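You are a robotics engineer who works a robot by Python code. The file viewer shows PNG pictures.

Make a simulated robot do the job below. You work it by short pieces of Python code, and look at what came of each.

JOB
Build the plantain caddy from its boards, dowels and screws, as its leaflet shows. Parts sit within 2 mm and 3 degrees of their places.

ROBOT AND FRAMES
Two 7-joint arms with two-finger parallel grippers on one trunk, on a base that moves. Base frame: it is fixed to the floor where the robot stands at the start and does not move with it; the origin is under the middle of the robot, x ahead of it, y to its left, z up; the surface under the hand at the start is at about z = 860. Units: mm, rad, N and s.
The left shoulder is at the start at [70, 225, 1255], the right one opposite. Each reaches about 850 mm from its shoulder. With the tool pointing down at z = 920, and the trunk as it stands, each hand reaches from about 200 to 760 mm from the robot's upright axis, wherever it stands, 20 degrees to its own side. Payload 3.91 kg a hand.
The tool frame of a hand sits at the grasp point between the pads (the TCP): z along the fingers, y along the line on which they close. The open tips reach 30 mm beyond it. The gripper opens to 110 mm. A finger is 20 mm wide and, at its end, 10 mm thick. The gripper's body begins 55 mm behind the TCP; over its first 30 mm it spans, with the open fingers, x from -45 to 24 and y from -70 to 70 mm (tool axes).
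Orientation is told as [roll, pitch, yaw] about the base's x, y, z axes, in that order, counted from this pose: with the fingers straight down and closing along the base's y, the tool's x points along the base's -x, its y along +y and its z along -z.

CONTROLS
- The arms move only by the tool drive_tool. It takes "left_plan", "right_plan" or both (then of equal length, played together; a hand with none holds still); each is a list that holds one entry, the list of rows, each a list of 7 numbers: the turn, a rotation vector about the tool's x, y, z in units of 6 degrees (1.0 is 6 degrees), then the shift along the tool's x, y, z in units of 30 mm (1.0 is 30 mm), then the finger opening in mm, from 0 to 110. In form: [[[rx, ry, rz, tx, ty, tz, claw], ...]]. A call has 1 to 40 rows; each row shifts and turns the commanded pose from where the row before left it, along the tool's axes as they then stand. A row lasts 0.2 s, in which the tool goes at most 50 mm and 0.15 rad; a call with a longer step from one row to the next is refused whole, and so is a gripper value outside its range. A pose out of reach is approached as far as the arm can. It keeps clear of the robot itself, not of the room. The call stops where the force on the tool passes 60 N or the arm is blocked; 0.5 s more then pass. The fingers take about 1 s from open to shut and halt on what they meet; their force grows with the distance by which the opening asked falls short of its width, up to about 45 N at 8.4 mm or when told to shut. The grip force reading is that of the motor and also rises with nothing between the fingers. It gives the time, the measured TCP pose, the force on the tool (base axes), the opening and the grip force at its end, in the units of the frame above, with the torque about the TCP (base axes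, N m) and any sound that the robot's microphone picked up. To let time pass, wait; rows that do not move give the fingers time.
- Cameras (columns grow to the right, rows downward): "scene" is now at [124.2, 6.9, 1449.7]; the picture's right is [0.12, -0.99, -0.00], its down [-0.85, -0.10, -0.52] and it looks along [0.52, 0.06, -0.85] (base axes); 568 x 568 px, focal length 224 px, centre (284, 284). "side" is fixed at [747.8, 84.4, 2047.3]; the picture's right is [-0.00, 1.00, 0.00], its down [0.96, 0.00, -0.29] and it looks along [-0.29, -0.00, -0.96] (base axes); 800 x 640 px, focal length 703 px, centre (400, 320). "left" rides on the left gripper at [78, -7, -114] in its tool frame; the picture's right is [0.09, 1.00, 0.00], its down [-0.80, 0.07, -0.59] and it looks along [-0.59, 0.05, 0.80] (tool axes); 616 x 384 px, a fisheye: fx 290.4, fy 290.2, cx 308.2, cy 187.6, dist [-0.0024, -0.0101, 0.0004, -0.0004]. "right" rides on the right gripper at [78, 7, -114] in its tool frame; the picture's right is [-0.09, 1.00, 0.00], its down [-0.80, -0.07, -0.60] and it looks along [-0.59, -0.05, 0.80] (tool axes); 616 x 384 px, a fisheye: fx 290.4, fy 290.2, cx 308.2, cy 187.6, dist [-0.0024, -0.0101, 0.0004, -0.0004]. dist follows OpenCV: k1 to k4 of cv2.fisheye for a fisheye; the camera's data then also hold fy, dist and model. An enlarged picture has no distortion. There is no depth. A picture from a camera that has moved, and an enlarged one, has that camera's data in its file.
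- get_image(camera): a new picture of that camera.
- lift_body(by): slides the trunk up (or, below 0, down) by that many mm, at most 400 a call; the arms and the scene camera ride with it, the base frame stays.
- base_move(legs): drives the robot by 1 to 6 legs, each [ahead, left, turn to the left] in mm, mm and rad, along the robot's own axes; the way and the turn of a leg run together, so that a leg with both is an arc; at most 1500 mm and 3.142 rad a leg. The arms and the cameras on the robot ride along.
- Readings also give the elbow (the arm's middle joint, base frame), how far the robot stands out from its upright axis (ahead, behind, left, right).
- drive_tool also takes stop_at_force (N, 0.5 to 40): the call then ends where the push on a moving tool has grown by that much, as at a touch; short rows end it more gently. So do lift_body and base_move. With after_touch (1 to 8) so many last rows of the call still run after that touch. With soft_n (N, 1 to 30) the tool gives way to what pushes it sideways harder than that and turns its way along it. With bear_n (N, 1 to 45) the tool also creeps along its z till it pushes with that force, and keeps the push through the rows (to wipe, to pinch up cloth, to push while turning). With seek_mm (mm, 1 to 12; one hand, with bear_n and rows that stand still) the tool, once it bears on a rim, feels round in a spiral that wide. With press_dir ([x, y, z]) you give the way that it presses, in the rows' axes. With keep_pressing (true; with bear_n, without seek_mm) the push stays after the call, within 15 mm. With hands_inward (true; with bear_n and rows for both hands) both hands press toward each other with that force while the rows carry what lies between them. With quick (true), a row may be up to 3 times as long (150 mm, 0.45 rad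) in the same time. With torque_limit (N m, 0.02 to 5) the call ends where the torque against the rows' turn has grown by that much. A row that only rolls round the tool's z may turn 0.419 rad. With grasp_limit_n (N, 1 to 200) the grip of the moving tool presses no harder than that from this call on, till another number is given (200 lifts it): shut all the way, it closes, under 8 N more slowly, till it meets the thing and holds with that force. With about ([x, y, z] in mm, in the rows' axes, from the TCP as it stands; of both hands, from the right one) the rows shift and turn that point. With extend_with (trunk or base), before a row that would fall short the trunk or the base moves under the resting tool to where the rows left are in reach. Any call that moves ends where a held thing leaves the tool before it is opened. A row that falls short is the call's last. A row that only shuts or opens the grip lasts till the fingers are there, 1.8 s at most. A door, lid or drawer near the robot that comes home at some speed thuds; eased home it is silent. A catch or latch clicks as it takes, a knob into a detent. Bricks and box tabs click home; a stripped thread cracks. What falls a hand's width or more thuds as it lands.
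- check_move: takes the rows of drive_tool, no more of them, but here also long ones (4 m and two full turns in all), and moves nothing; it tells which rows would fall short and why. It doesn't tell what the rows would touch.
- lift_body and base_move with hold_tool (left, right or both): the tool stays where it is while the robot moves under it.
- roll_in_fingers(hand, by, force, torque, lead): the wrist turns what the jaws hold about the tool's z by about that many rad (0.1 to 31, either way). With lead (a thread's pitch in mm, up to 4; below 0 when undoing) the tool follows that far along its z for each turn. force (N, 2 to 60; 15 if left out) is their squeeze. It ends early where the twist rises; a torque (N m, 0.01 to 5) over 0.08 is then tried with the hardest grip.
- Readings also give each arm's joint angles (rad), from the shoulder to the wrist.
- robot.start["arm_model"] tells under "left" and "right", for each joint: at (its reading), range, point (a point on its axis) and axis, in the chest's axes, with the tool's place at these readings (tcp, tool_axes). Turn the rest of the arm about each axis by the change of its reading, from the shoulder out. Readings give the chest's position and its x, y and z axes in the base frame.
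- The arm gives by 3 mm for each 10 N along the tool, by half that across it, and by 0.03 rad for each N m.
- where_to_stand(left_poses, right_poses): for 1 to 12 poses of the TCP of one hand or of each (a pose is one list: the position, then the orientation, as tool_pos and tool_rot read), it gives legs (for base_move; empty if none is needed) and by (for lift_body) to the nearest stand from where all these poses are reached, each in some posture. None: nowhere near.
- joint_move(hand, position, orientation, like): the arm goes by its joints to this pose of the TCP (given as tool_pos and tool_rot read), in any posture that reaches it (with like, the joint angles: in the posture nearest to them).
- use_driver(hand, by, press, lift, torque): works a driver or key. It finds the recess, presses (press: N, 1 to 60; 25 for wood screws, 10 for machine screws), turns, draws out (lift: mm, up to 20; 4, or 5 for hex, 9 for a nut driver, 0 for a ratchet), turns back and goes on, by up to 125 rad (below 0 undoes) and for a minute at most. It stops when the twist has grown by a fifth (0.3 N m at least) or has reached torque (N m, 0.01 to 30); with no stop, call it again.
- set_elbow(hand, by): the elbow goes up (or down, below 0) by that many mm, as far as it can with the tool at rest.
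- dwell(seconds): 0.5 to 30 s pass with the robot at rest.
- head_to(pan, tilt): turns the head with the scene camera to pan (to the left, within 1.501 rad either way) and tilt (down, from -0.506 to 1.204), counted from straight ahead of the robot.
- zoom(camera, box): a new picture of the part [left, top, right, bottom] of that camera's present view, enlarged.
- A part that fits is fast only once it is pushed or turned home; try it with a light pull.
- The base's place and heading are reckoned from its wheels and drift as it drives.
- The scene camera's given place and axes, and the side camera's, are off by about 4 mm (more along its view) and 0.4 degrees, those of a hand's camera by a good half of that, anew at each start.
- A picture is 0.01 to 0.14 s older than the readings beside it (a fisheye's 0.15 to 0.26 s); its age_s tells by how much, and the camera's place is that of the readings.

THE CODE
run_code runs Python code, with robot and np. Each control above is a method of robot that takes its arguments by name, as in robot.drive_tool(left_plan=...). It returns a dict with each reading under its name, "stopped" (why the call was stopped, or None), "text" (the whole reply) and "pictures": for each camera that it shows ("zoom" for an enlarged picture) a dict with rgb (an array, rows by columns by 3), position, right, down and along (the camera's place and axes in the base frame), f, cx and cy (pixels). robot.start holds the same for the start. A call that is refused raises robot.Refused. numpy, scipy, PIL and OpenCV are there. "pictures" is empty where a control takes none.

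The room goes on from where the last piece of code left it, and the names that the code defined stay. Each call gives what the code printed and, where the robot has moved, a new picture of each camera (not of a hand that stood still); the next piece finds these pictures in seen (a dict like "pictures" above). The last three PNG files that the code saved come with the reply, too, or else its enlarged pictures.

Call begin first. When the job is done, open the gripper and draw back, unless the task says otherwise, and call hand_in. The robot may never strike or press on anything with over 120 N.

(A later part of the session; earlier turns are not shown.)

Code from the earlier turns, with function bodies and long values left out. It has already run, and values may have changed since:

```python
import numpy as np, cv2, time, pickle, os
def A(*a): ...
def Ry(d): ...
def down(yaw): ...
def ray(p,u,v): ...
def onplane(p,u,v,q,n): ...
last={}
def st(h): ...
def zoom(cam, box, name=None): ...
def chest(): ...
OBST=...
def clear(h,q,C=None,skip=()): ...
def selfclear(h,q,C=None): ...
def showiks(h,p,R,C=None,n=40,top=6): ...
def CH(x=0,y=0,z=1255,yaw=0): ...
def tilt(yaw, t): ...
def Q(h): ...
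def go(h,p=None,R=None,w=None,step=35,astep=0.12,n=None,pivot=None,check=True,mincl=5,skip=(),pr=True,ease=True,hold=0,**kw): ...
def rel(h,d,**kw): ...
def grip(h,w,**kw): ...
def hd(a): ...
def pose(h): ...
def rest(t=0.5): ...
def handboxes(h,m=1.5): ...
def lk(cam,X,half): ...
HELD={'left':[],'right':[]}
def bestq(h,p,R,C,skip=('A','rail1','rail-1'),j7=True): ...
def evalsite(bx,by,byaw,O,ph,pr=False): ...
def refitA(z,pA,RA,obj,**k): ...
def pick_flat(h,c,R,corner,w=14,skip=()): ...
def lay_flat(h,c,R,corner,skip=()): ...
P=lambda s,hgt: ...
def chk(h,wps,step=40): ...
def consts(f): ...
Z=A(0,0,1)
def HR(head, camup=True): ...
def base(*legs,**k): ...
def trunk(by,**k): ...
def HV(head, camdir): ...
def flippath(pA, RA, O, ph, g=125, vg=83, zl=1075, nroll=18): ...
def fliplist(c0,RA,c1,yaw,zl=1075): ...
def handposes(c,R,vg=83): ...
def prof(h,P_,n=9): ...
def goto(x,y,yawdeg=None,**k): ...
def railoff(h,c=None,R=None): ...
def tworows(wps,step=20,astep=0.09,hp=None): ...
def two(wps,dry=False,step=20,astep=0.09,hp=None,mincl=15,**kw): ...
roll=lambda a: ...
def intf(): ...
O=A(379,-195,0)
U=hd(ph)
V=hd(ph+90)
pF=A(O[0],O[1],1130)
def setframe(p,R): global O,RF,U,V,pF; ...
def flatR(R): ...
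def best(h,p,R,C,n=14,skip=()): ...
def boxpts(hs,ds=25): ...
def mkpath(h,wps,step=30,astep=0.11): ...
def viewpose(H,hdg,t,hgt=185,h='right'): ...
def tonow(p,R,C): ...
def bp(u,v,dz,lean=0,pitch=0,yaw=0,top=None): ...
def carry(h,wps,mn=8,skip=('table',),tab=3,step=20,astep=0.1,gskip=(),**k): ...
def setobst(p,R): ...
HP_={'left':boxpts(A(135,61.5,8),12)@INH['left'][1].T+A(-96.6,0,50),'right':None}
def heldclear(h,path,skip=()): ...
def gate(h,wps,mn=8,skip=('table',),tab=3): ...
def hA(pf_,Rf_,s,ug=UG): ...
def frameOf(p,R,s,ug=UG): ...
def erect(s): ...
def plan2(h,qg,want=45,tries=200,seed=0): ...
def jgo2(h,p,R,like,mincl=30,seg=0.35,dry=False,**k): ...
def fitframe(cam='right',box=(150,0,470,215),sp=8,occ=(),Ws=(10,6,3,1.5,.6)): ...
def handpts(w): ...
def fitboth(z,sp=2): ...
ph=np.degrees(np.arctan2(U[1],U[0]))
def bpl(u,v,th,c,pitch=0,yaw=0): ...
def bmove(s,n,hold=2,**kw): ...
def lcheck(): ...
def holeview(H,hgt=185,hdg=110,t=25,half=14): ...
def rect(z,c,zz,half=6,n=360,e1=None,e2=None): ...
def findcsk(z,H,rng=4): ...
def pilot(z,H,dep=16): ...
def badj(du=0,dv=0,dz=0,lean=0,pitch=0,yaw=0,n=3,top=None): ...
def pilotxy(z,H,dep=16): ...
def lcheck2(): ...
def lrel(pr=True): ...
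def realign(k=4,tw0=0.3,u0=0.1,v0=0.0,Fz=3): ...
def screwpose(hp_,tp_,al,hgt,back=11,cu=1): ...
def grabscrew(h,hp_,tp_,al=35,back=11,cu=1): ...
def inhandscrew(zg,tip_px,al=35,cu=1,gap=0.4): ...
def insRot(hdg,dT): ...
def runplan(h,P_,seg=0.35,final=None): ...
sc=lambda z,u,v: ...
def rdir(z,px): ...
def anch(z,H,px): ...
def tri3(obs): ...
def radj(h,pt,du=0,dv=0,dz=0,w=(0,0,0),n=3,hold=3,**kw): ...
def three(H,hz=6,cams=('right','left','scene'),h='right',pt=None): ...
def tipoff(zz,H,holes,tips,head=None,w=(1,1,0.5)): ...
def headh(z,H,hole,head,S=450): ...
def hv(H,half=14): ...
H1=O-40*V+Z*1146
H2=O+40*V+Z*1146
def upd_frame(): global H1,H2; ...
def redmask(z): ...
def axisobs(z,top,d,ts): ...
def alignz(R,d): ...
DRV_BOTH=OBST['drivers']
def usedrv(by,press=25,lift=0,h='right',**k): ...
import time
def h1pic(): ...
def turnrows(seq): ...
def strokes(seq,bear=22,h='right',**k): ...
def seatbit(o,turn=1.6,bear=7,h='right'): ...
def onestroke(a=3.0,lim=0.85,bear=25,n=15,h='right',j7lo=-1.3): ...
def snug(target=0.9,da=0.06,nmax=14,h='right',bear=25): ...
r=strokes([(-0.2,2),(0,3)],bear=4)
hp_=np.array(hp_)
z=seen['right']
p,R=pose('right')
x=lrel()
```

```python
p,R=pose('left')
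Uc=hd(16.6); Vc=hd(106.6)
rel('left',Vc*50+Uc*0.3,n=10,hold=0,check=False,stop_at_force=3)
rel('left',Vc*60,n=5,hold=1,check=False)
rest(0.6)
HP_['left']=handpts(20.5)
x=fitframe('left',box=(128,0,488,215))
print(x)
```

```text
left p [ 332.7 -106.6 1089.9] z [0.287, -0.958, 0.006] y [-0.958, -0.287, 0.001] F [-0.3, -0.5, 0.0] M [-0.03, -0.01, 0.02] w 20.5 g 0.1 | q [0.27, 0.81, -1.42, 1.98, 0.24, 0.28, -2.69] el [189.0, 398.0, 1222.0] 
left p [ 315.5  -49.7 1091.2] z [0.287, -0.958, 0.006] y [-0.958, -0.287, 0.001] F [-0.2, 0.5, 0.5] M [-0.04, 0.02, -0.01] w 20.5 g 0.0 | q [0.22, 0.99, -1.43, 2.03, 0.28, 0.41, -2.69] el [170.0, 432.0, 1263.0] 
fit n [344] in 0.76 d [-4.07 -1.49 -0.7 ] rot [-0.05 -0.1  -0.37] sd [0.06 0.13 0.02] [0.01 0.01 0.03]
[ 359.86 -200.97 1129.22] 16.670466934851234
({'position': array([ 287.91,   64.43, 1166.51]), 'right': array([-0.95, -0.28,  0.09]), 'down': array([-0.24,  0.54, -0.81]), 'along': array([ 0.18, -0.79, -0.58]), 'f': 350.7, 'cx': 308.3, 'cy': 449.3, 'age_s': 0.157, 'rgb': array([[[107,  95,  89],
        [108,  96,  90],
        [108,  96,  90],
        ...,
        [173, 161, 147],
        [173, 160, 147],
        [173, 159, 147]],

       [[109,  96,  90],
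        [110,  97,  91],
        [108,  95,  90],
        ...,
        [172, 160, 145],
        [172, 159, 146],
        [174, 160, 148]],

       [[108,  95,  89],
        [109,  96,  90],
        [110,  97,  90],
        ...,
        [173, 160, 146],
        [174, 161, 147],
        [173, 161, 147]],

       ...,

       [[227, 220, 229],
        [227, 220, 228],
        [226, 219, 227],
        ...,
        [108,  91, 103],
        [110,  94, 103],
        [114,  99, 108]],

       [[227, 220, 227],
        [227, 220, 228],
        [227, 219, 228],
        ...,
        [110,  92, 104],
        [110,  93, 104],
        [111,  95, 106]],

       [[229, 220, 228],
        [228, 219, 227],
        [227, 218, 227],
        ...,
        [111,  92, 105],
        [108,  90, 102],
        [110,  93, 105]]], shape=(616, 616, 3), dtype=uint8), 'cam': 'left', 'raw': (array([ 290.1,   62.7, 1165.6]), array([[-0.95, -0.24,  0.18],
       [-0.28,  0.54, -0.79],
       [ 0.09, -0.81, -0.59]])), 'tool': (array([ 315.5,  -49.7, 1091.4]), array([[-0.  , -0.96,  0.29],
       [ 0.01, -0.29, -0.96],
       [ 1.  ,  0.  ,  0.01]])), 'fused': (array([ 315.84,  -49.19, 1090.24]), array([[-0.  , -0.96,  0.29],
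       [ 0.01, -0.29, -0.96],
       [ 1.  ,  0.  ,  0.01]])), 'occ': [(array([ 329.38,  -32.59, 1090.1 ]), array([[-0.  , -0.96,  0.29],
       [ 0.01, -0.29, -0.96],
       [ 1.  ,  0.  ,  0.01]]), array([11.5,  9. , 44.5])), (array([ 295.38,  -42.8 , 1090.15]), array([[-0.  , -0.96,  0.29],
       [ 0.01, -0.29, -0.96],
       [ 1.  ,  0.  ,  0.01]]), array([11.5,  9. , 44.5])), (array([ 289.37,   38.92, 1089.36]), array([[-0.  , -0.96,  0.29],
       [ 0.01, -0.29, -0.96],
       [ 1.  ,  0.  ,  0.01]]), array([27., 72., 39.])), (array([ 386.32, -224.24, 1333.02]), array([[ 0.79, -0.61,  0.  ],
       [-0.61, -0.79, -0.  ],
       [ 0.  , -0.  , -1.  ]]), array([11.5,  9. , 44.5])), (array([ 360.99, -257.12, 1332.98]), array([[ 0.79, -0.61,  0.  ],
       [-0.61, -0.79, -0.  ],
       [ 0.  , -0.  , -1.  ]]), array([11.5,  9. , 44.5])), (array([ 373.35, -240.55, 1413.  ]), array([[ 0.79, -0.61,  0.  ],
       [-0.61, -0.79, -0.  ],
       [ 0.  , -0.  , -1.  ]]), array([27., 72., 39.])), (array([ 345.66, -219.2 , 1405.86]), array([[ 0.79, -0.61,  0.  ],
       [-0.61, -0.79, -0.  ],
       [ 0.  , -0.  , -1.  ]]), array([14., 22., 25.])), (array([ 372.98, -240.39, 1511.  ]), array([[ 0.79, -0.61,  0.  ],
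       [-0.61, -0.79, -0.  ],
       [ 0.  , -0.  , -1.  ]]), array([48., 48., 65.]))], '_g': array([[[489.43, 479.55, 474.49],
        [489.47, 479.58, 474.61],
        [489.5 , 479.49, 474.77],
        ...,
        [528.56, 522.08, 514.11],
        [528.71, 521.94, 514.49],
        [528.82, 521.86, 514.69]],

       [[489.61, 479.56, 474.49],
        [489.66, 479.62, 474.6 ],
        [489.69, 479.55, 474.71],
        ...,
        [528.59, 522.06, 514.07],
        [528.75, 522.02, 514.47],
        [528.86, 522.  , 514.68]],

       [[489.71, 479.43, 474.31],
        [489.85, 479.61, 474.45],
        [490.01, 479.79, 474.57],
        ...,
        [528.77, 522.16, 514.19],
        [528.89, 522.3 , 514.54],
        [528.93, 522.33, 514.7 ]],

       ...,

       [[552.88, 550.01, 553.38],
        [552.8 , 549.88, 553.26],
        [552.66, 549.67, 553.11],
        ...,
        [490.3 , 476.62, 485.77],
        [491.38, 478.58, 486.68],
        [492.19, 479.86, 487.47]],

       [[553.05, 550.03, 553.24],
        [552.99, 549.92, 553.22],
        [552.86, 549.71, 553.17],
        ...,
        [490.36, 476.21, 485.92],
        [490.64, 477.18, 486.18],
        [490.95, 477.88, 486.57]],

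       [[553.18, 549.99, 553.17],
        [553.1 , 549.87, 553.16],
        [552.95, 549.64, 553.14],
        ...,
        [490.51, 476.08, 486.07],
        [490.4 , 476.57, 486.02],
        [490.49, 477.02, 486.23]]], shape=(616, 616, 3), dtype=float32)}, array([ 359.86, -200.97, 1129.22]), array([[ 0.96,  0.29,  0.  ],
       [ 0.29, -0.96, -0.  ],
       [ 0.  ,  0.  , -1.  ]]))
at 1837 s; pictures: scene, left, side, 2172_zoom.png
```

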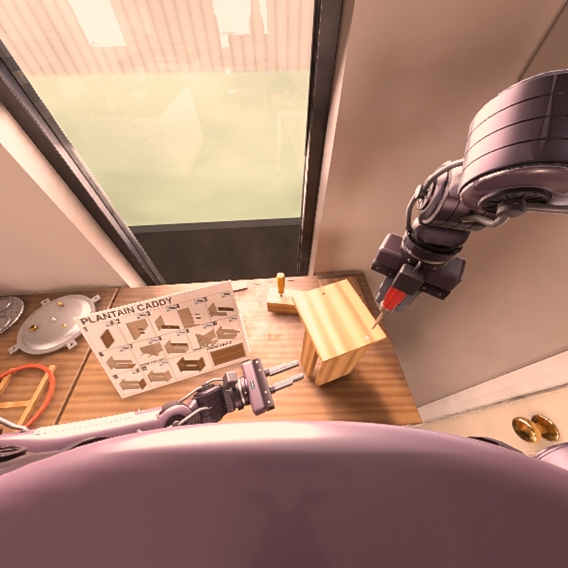

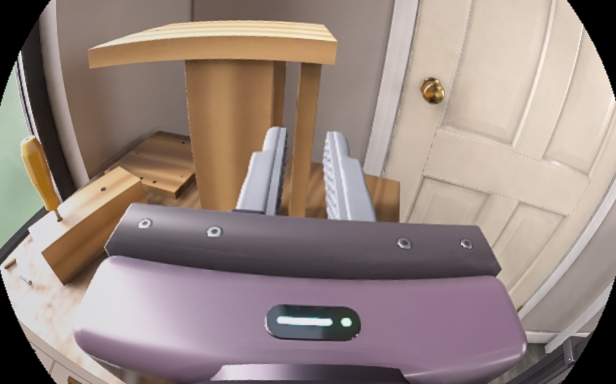

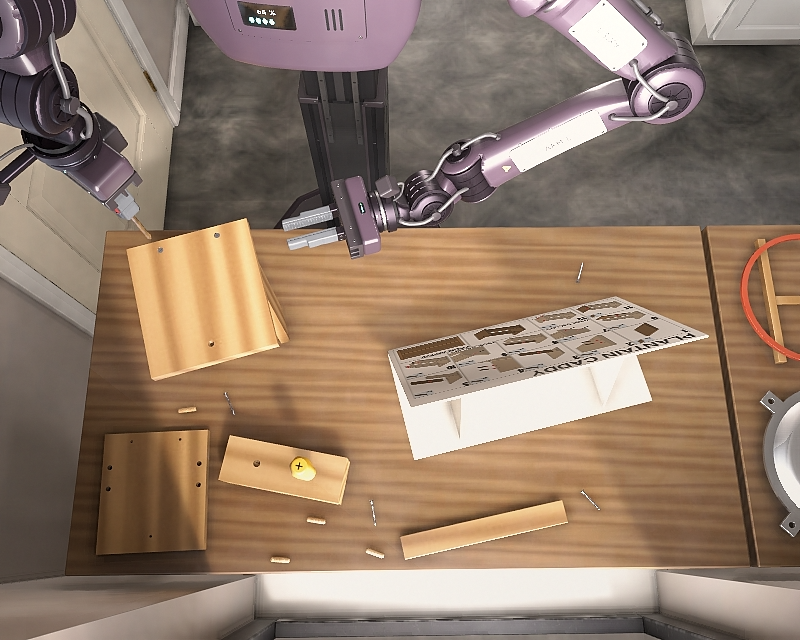

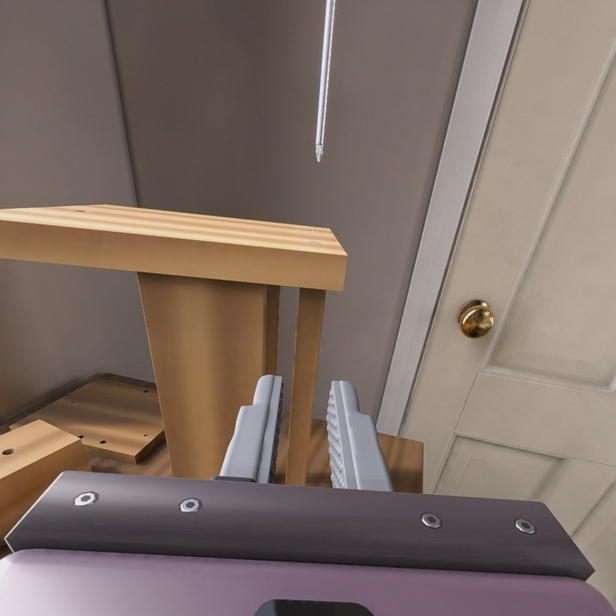

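```python
setframe(x[1],x[2])
print(O,U,V,H1,H2,pF, ph if 'ph' in globals() else None)
def setasm(p,R,handle=False):
    setobst(p,R)
    OBST['botb']=(p+R@A(0,0,135),R,A(8,61.5,135))
    if handle: OBST['hand']=(p+R@A(152,0,135),R,A(17,8,135))
setasm(pF,RF)
OBST.pop('scr1',None); OBST.pop('scr2',None)
for k,v in OBST.items(): print(k,v[0].round(0),v[2])
wps=[(A(480,-190,1345),down(125)),(A(610,-135,1345),down(125)),(A(642.3,-129.2,1250),down(125)),(A(642.3,-129.2,1090),down(125))]
chk('right',wps)
print(gate('right',wps))
```

```text
[ 359.86 -200.97    0.  ] [0.96 0.29 0.  ] [-0.29  0.96  0.  ] [ 375.76 -238.08 1146.  ] [ 352.32 -161.59 1146.  ] [ 359.86 -200.97 1129.22] 17.008027047203086
table [505. 600. 820.] [ 297. 1050.   41.]
wallR [   0. -760. 1000.] [2000.  105. 2000.]
wallF [ 930.    0. 1000.] [ 105. 2000. 2000.]
leaf [465. 282. 995.] [212. 150.   4.]
leafb [510. 295. 900.] [ 85. 200.  40.]
drivers [656. -47. 960.] [ 22.  22. 100.]
knob [ 173. -610. 1027.] [32. 55. 32.]
rack [ 646. -115.  891.] [40. 98. 32.]
A [ 437. -178. 1137.] [95. 85.  8.]
rail1 [ 437. -254.  994.] [ 32.   8. 135.]
rail-1 [ 395. -115.  994.] [ 32.   8. 135.]
botb [ 360. -201.  994.] [  8.   61.5 135. ]
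15 every row is in reach {'ok': True, 'cl': (46, 'A15'), 'sc': 100, 'mg': 0.03}
([(25, 'rack'), (35, 'A'), (39, 'drivers')], 948)
at 1837 s; pictures: scene, side
```

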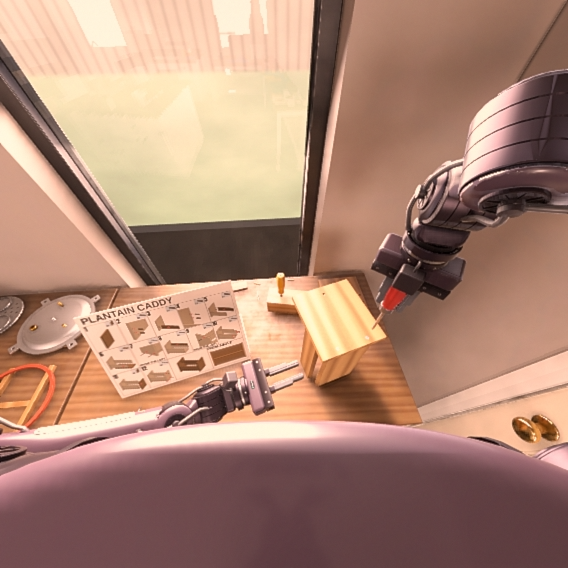

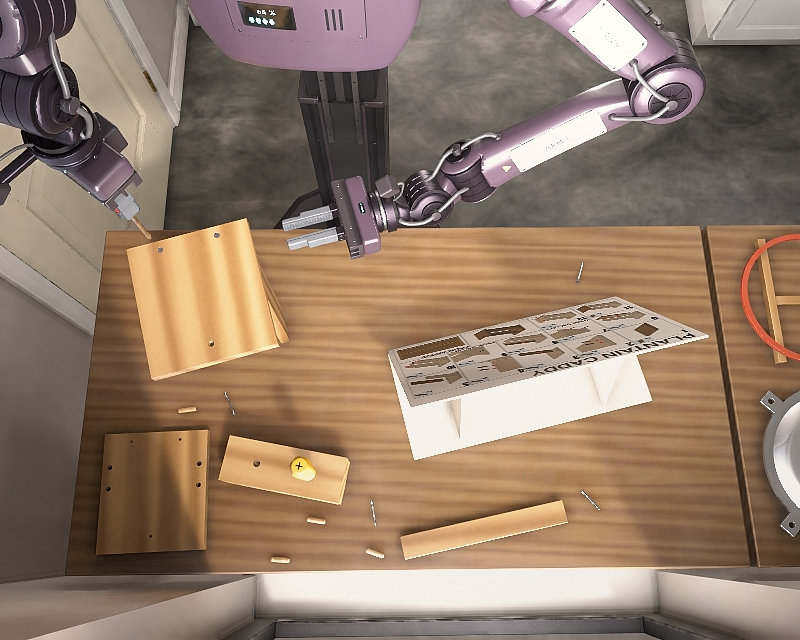

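```python
carry('right',wps[:3],step=25)
print(clear('right',Q('right')))
chk('right',[(A(642.3,-129.2,1090),down(125)),(A(642.3,-129.2,1000),down(125))])
```

```text
gate ([(35, 'A'), (51, 'botb'), (57, 'rail1')], 1108)
right p [ 644.5 -129.  1247.9] z [-0.002, -0.005, -1.0] y [-0.813, -0.582, 0.004] F [0.1, -0.8, -1.4] M [-0.02, -0.03, -0.01] w 26.5 g 45.5 | q [2.02, -0.02, -2.33, 0.97, -1.18, 0.78, 0.3] el [366.0, -248.0, 1560.0] 
(113, 'wallF18')
7 every row is in reach {'ok': True, 'cl': (11, 'drivers16'), 'sc': 102, 'mg': 0.08}
at 1844 s; pictures: scene, right, left, side
```

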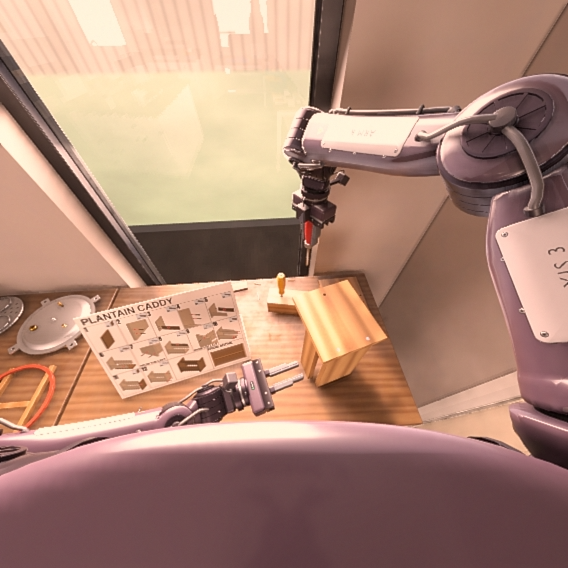

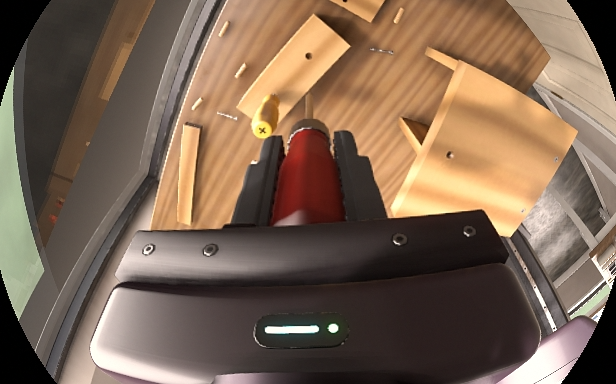

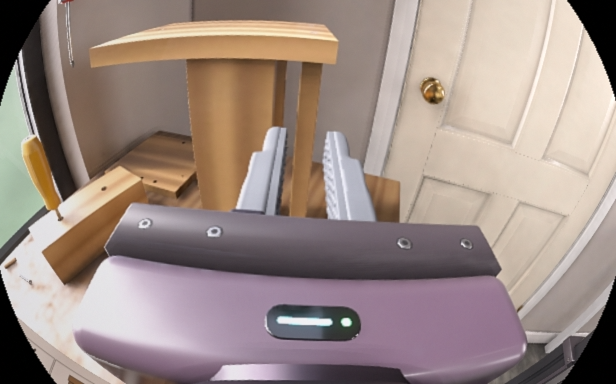

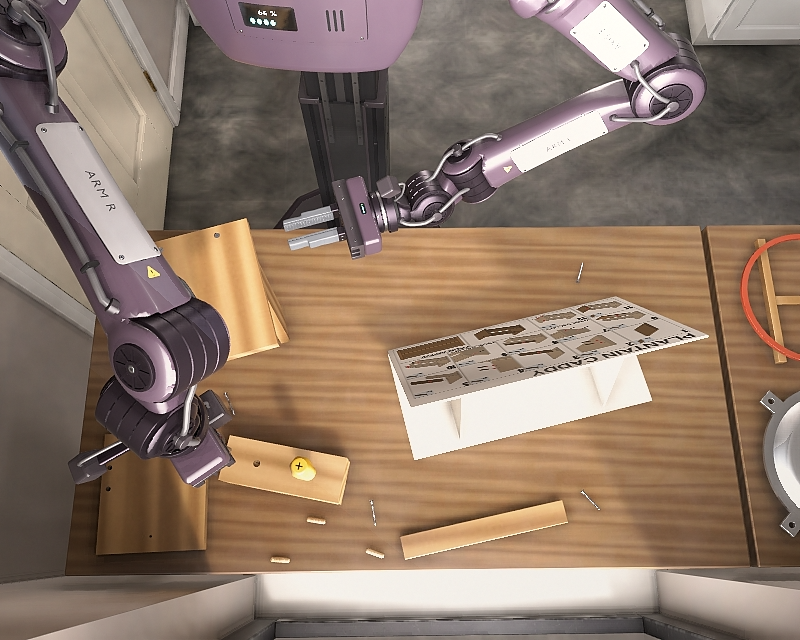

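```python
go('right',A(642.3,-129.2,1078),down(125),step=22,hold=2,check=False)
rest(0.6)
print(clear('right',Q('right')), chest()[0])
Hr=A(642,-130,926)
z1=lk('right',Hr,25); z2=lk('left',Hr+Z*5,30); z3=lk('side',Hr,50)
```

```text
right p [ 641.5 -127.5 1078.2] z [0.0, 0.0, -1.0] y [-0.822, -0.57, 0.0] F [0.1, -0.9, -1.7] M [0.01, -0.01, 0.0] w 26.5 g 45.4 | q [1.63, -0.01, -2.25, 0.83, -1.07, 0.49, 0.28] el [387.0, -250.0, 1450.0] 
(39, 'A15') [  36.1  -23.  1441.1]
at 1847 s; pictures: scene, right, side, 2186_zoom.png, 2187_zoom.png, 2188_zoom.png
```

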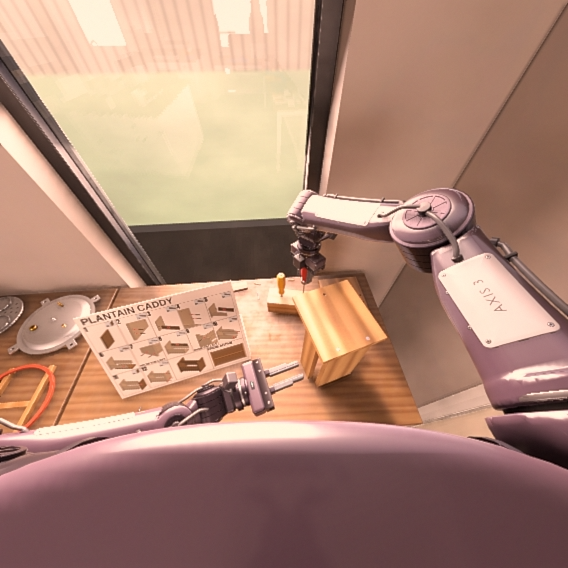

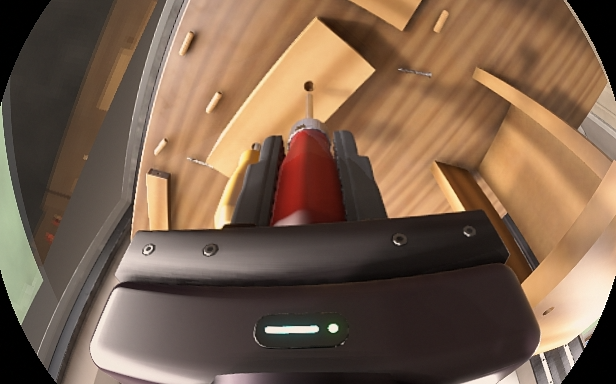

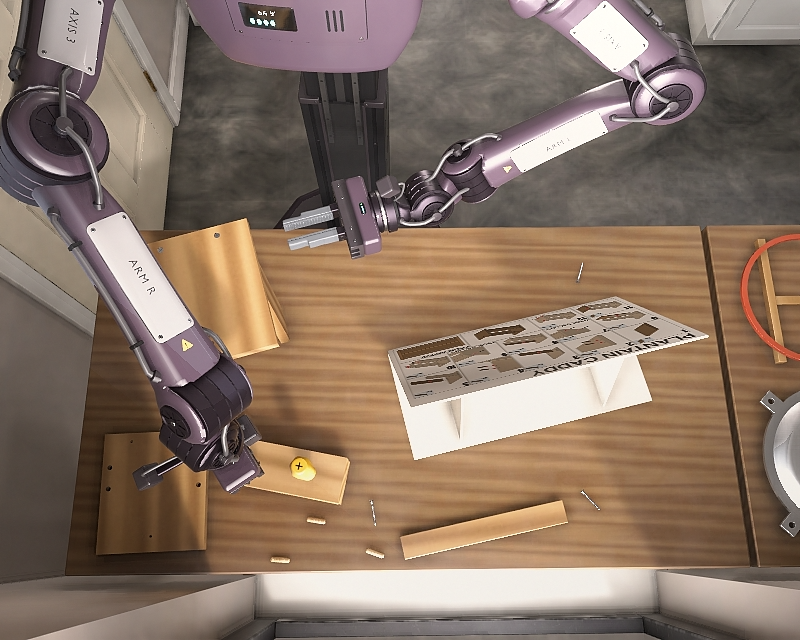

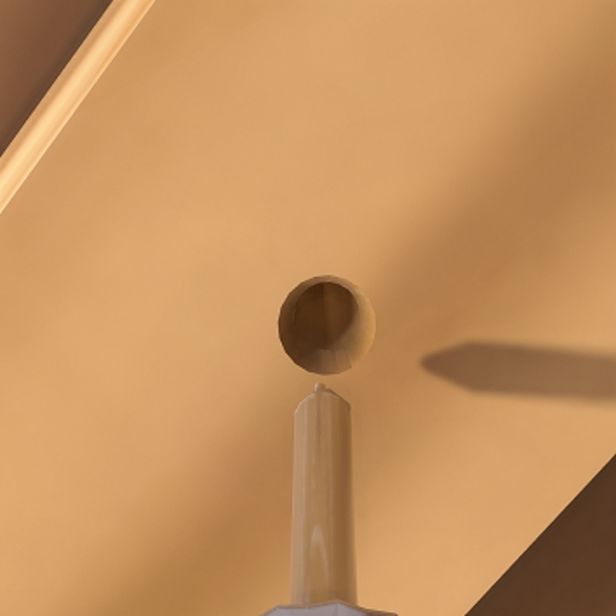

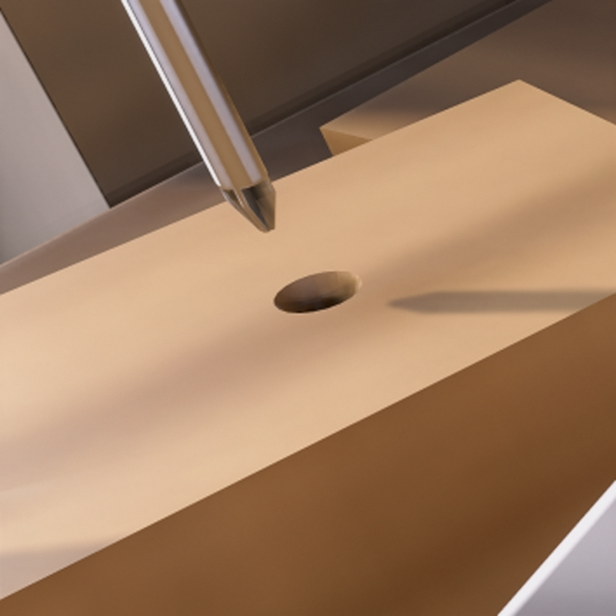

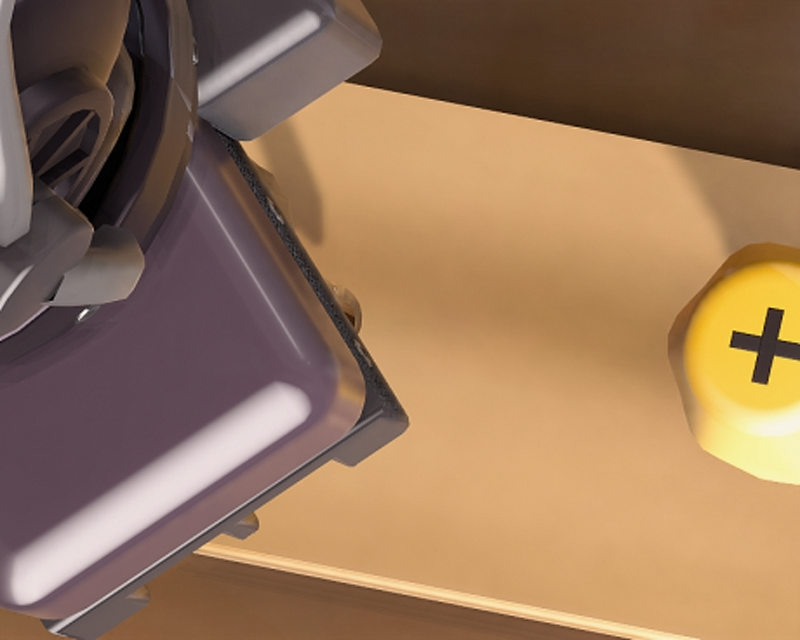

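```python
o=tipoff([z1,z2],Hr,[(326,325),(317,292)],[(321,388),(268,231)],w=(1,1))
print(U*o[0]+V*o[1]+Z*o[2], pose('right')[0])
```

```text
tip [-0.03  2.9  13.97] [0.02, 0.02]
[-0.86  2.77 13.97] [ 640.74 -129.07 1078.98]
at 1847 s; pictures: none, as the robot has not moved
```

```python
rel('right',A(0.9,-2.8,-6),n=2,hold=2,check=False,pr=False)
rel('right',A(0,0,-30),n=8,hold=0,check=False,stop_at_force=4)
print(clear('right',Q('right')))
rel('right',A(0,0,-48),n=16,hold=0,check=False,stop_at_force=4)
rest(0.6); st('right')
print(clear('right',Q('right')), chest()[0])
z2=lk('left',Hr+Z*50,100)
```

```text
right p [ 643.1 -132.6 1042.8] z [0.0, 0.0, -1.0] y [-0.823, -0.568, 0.0] F [0.0, -0.8, -1.0] M [0.01, -0.01, 0.0] w 26.5 g 45.3 | q [1.52, -0.05, -2.23, 0.7, -1.07, 0.45, 0.21] el [385.0, -241.0, 1414.0] 
(37, 'A15')
  >> stopped in row 16 (right hand): the force on the tool changed by as much as was asked; the commanded pose now lies on the row's line, as far along as the tool got
right p [ 643.2 -131.1 1000.4] z [-0.003, 0.001, -1.0] y [-0.823, -0.568, 0.002] F [-0.6, 0.9, -1.0] M [0.02, 0.07, -0.03] w 26.5 g 45.0 | q [1.41, -0.13, -2.3, 0.52, -1.02, 0.5, 0.19] el [380.0, -220.0, 1383.0] | STOP stopped in row 16 (right hand): the force on the tool changed by as much as was asked; the commanded pose now lies on the row's line, as far along as the tool got
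right p [ 643.1 -131.2 1000.5] z [-0.001, 0.002, -1.0] y [-0.823, -0.568, -0.0] F [-0.7, 0.5, -0.9] M [0.03, 0.07, 0.02] w 26.5 g 45.5 | q [1.41, -0.13, -2.31, 0.52, -1.01, 0.5, 0.19] el [380.0, -220.0, 1383.0] 
(14, 'drivers16') [  35.9  -22.8 1441.3]
at 1854 s; pictures: scene, right, side, 2194_zoom.png
```

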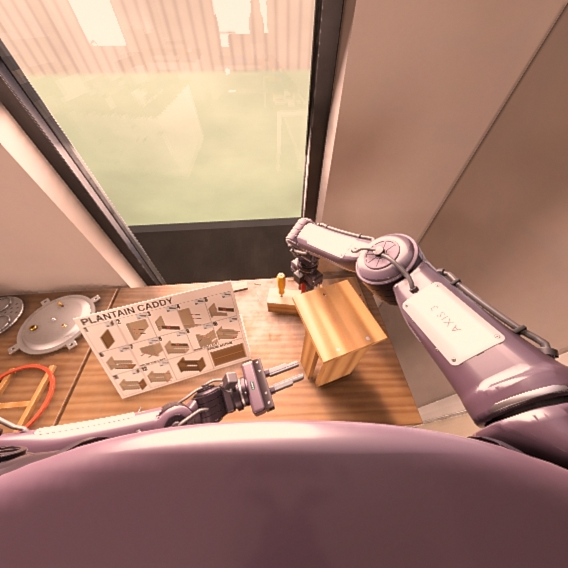

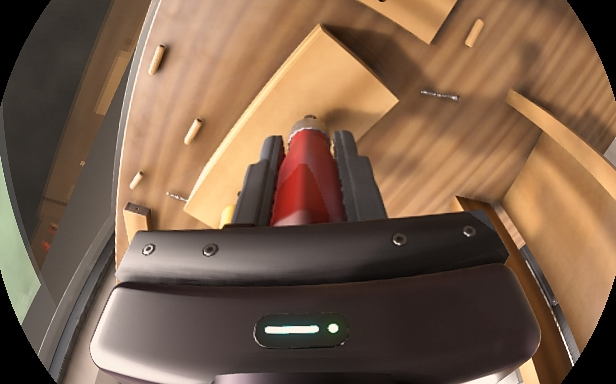

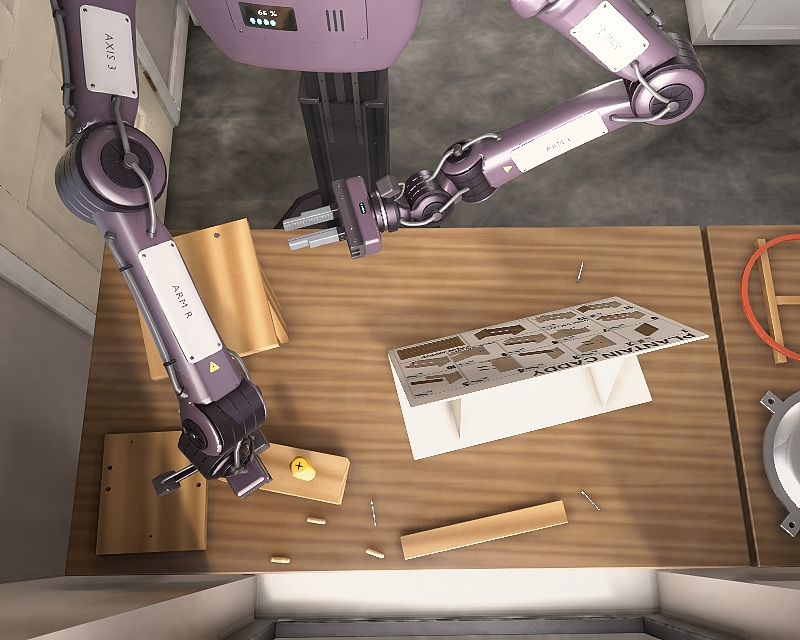

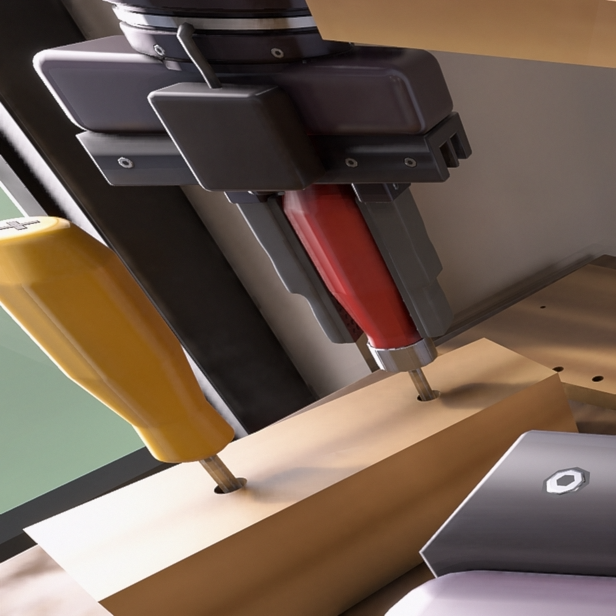

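```python
p,R=pose('right'); DRV_REST=p.copy()
grip('right',40); grip('right',62)
rest(0.5)
go('right',p+Z*110,R,w=62,step=18,check=False)
HELD['right']=[]; HP_['right']=handpts(62)
OBST['drivers']=DRV_BOTH
print(DRV_BOTH)
go('right',A(642,-130,1230),R,w=62,step=25,check=False)
```

```text
right p [ 643.9 -130.8 1112.2] z [-0.003, 0.001, -1.0] y [-0.821, -0.571, 0.002] F [0.5, 0.8, -0.4] M [0.0, -0.02, -0.02] w 61.6 g 0.1 | q [1.66, 0.02, -2.14, 0.83, -1.19, 0.44, 0.21] el [389.0, -256.0, 1458.0] 
(array([ 652., -110.,  950.]), array([[ 0.98,  0.19,  0.  ],
       [-0.19,  0.98, -0.  ],
       [-0.  ,  0.  ,  1.  ]]), array([20., 70., 95.]))
right p [ 642.6 -130.5 1230.5] z [-0.001, -0.003, -1.0] y [-0.826, -0.564, 0.002] F [0.0, -0.6, -0.4] M [-0.03, 0.01, 0.02] w 61.6 g 0.1 | q [1.9, 0.03, -2.13, 0.91, -1.33, 0.59, 0.2] el [374.0, -264.0, 1531.0]
at 1861 s; pictures: scene, right, side
```

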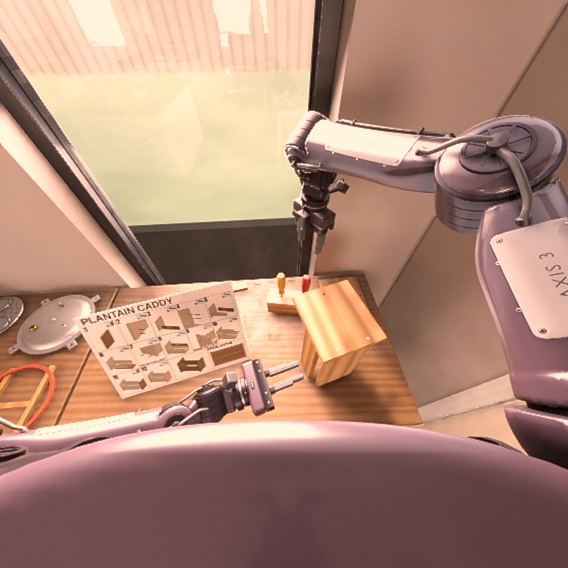

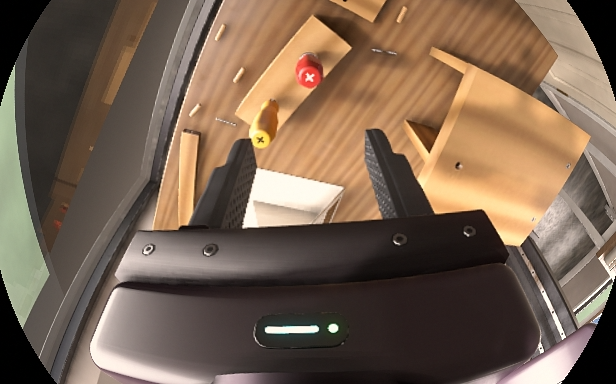

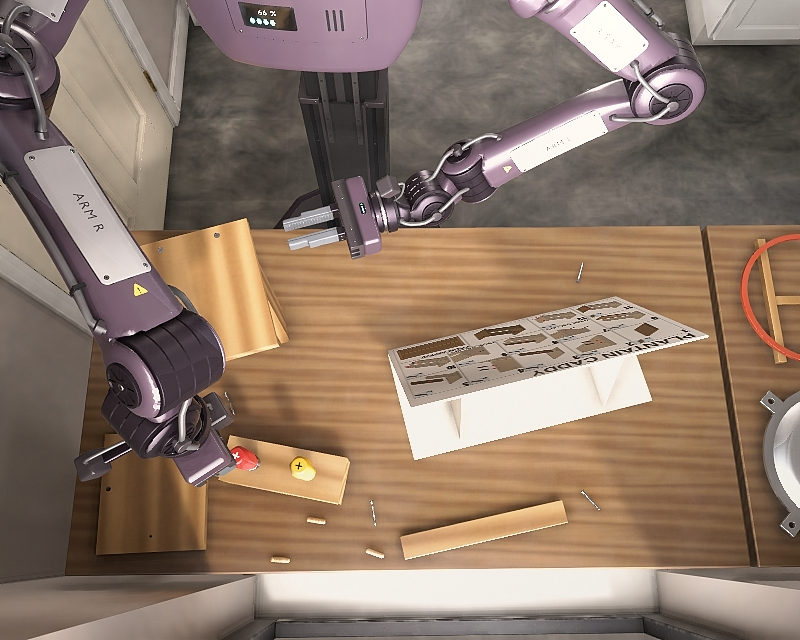

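```python
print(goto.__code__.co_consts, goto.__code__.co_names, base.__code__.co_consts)
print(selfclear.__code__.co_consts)
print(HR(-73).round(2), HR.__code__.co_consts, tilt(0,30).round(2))
p,R=pose('left')
Rv=HR(-95)@Ry(0)
for pp in [A(200,200,1060),A(160,230,1020)]:
    showiks('left',pp,Rv,top=2)
chk('left',[(A(270,60,1091),R),(A(180,200,1030),Rv)])
```

```text
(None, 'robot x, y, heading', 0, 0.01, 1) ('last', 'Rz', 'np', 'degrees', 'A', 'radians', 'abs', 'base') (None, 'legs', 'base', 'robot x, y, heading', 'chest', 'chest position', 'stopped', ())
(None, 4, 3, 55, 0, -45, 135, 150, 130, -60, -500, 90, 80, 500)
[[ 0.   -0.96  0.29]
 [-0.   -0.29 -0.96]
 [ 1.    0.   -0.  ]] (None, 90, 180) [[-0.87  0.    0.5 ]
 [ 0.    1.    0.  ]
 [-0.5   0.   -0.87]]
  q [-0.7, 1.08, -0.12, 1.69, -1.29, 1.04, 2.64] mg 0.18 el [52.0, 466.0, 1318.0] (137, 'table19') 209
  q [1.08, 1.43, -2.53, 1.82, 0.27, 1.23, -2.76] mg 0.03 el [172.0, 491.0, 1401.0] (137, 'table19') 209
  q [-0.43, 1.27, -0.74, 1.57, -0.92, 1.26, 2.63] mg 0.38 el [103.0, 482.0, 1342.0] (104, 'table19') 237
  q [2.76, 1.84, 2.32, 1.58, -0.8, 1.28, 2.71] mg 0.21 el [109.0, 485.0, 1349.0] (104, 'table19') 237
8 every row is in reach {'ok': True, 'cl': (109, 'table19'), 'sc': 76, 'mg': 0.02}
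at 1861 s; pictures: scene, side
```

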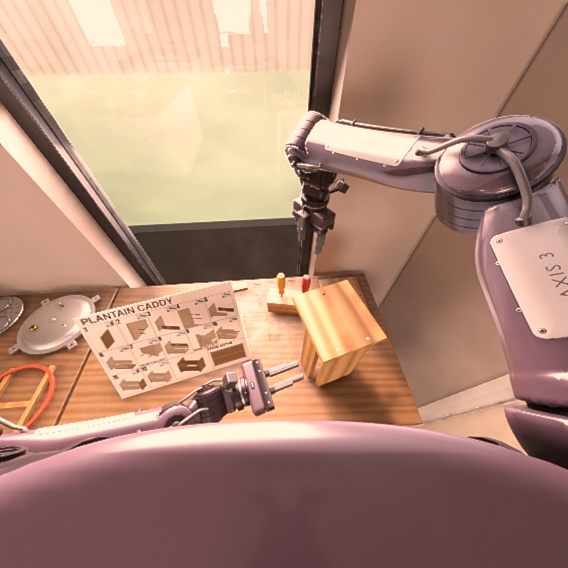

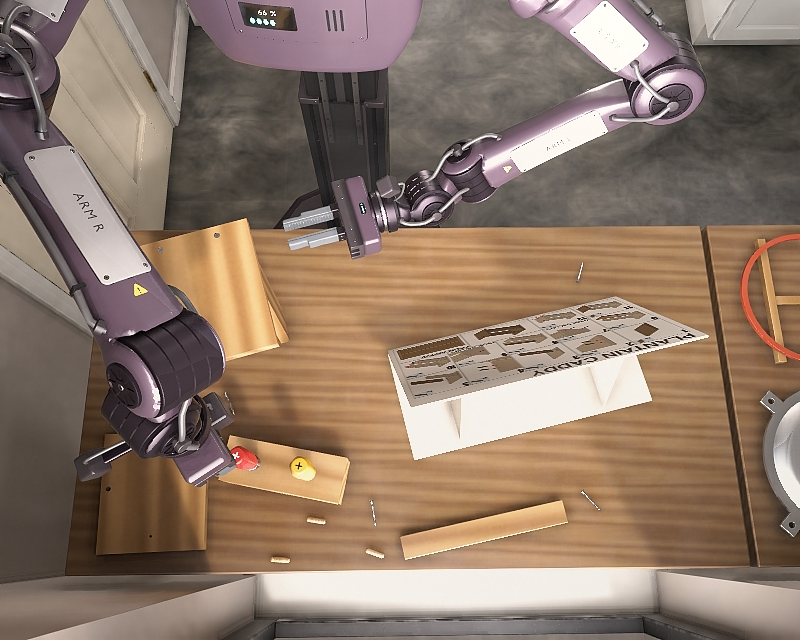

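```python
go('left',A(270,60,1091),R,w=20,check=False,pr=False)
go('left',A(170,230,1030),Rv,w=20,check=False)
rest(0.6)
print(r['text'][-420:] if False else last['text'][-420:])
```

```text
left p [ 171.5  230.9 1029. ] z [-0.087, -0.996, -0.006] y [-0.996, 0.087, 0.0] F [0.0, 0.0, -0.5] M [0.02, -0.03, 0.01] w 20.5 g 0.1 | q [0.28, 1.43, -1.73, 1.68, -0.02, 1.32, -3.04] el [145.0, 487.0, 1381.0] 
1.6
right_grasp_force: 0.0
right_joint angles: [1.899, 0.033, -2.135, 0.908, -1.332, 0.593, 0.195]
right_elbow: [374.0, -264.4, 1531.3]
trunk travel left (down, up): [-936.0, 4.0]
robot x, y, heading: [26.7, -23.5, -0.06]
stands out: [682.0, 265.0, 581.0, 297.0]
chest position: [35.7, -21.2, 1440.9]
chest axes: [[0.9982, -0.0596, -0.0034], [0.0596, 0.9982, -0.0019], [0.0035, 0.0017, 1.0]]
head pan, tilt: [0.0, 0.902]
at 1866 s; pictures: scene, left, side
```

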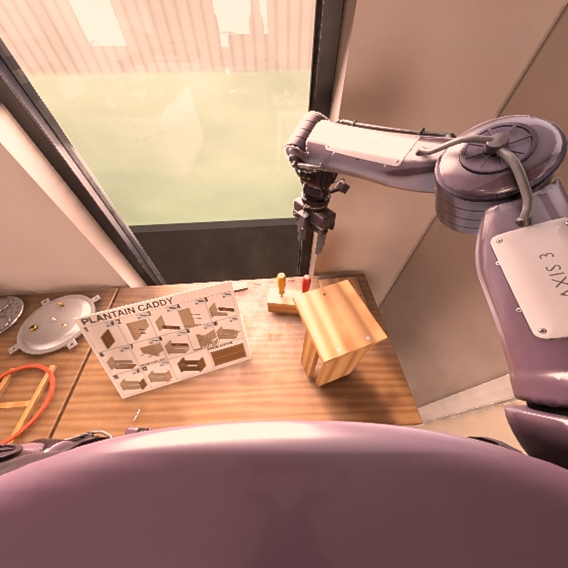

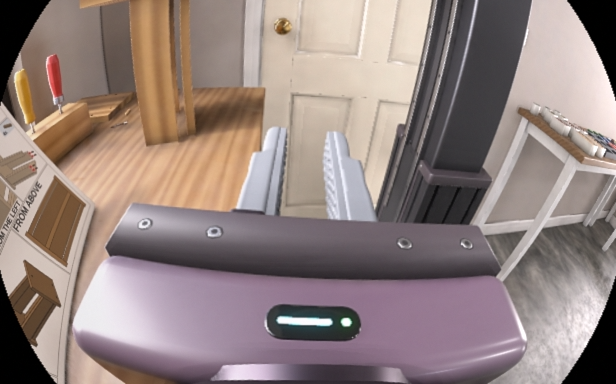

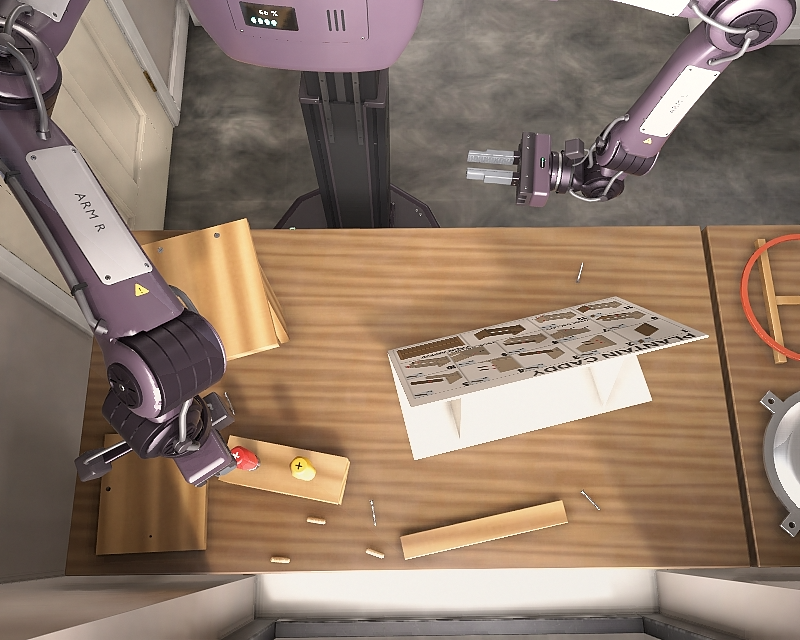

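```python
z=seen['left']
for px in [(420,163),(398,127),(425,20),(385,200)]:
    print(px,onplane(z,*px,A(0,55,0),A(0,1,0)).round(0),onplane(z,*px,A(0,-105,0),A(0,1,0)).round(0))
wp=[(A(90,300,930),tilt(-90,40)),(A(70,360,790),down(-90))]
chk('left',wp); print(gate('left',wp))
```

```text
(420, 163) [  2.  55. 933.] [-101. -105.  836.]
(398, 127) [ 46.  55. 980.] [ -32. -105.  910.]
(425, 20) [  42.   55. 1107.] [ -39. -105. 1108.]
(385, 200) [ 36.  55. 871.] [ -48. -105.  741.]
28 left hand would fall short: row 3, 4, 5, 6, 7, 8, 9, 10, 11, 12, 13, 14, 15, 16, 17, 18, 19, 20, 21, 22, 23, 27, 28 (row 3: joint 3, 7 at its end (1 is at the shoulder); short by 6.0 mm and 0.14 rad; another posture of the arm reaches the last pose; with extend_with the robot looks for a place from which the rows are in reach) {'ok': False, 'cl': (-17, 'table15'), 'sc': 188, 'mg': 0.02}
Traceback (most recent call last):
  File "code253", line 5, in <module>
    chk('left',wp); print(gate('left',wp))
                          ~~~~^^^^^^^^^^^
  File "code139", line 21, in gate
    zm=min((HP_[h]@R.T+p)[:,2].min() for p,R in path); assert zm>=860+tab,('table',zm)
                                                              ^^^^^^^^^^^
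AssertionError: ('table', np.float64(760.0))
at 1866 s; pictures: scene, side
```

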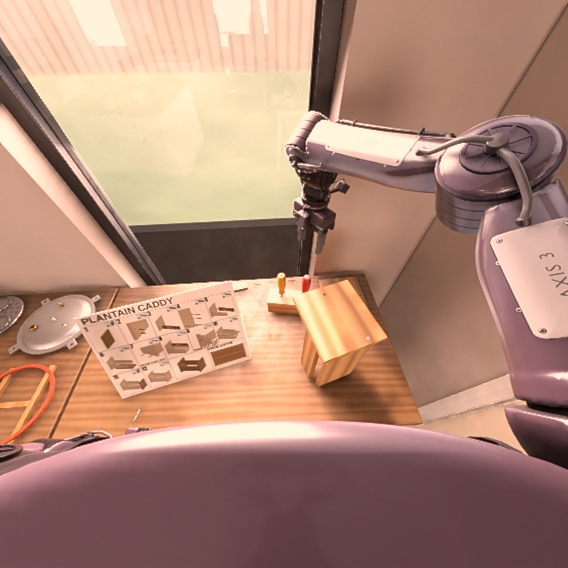

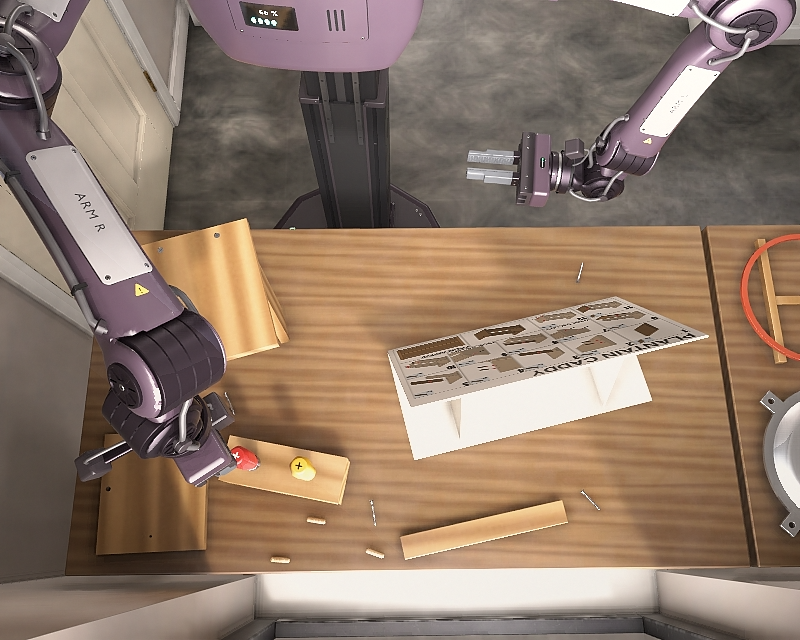

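```python
Rd=Rv@Ry(-55)
print(Rd.round(2))
if Rd[2,2]>0: Rd=Rv@Ry(55)
wp=[(A(100,280,1000),Rv@Ry(-25) if (Rv@Ry(-25))[2,2]<0 else Rv@Ry(25)),(A(80,310,900),Rd),(A(75,330,800),Rd)]
chk('left',wp); print(gate('left',wp,skip=(),tab=-500))
```

```text
[[-0.07 -1.   -0.05]
 [-0.82  0.09 -0.57]
 [ 0.57  0.   -0.82]]
11 left hand would fall short: row 2, 3, 4 (row 2: joint 3, 7 at its end (1 is at the shoulder); short by 7.0 mm and 0.035 rad; another posture of the arm reaches the last pose; with extend_with the robot looks for a place from which the rows are in reach) {'ok': False, 'cl': (52, 'table16'), 'sc': 236, 'mg': 0.02}
([(55, 'table'), (167, 'col'), (167, 'leafb')], 770)
at 1866 s; pictures: scene, side
```

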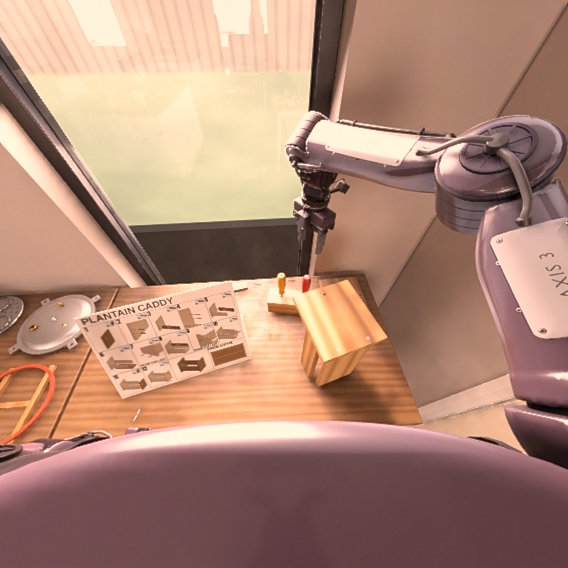

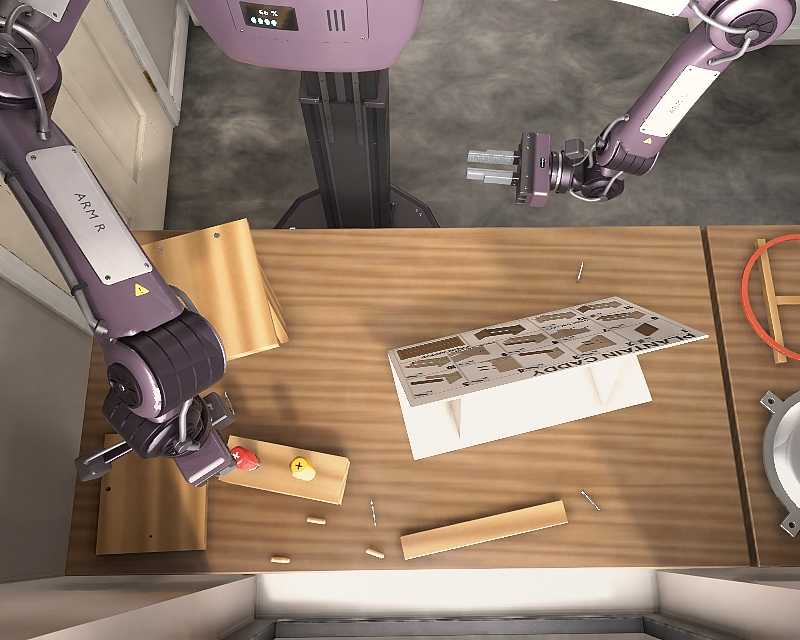

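```python
HC=A(736.5,222,868); Ha=102.4
print(best('left',A(400,200,1000),down(0),CH(27,-23,1440,0)))
t0=time.time(); res=[]
for bx in (30,80,130):
  for yaw in (0,-20,-40):
    for by in (-50,50,150):
      for cz in (1330,1440):
        for top in (1,-1):
            g=HC+hd(Ha)*35*top; g[2]=895
            R_=down(Ha+180 if top==1 else Ha)
            b=best('left',g,R_,CH(bx,by,cz,yaw),n=6)
            if b: res.append((b,bx,by,yaw,cz,top))
print(time.time()-t0,len(res))
print(res[0] if res else None)
```

```text
(0.31, [1.6, 0.83, -2.26, 1.95, -0.93, -0.21, 2.61], (56, 'leaf19'), 156)
20.163172245025635 80
((0.02, [1.5, 0.69, -2.55, 0.7, -0.73, 0.67, 0.91], (20, 'wallF15'), 216), 30, -50, -20, 1330, 1)
at 1866 s; pictures: none, as the robot has not moved
```

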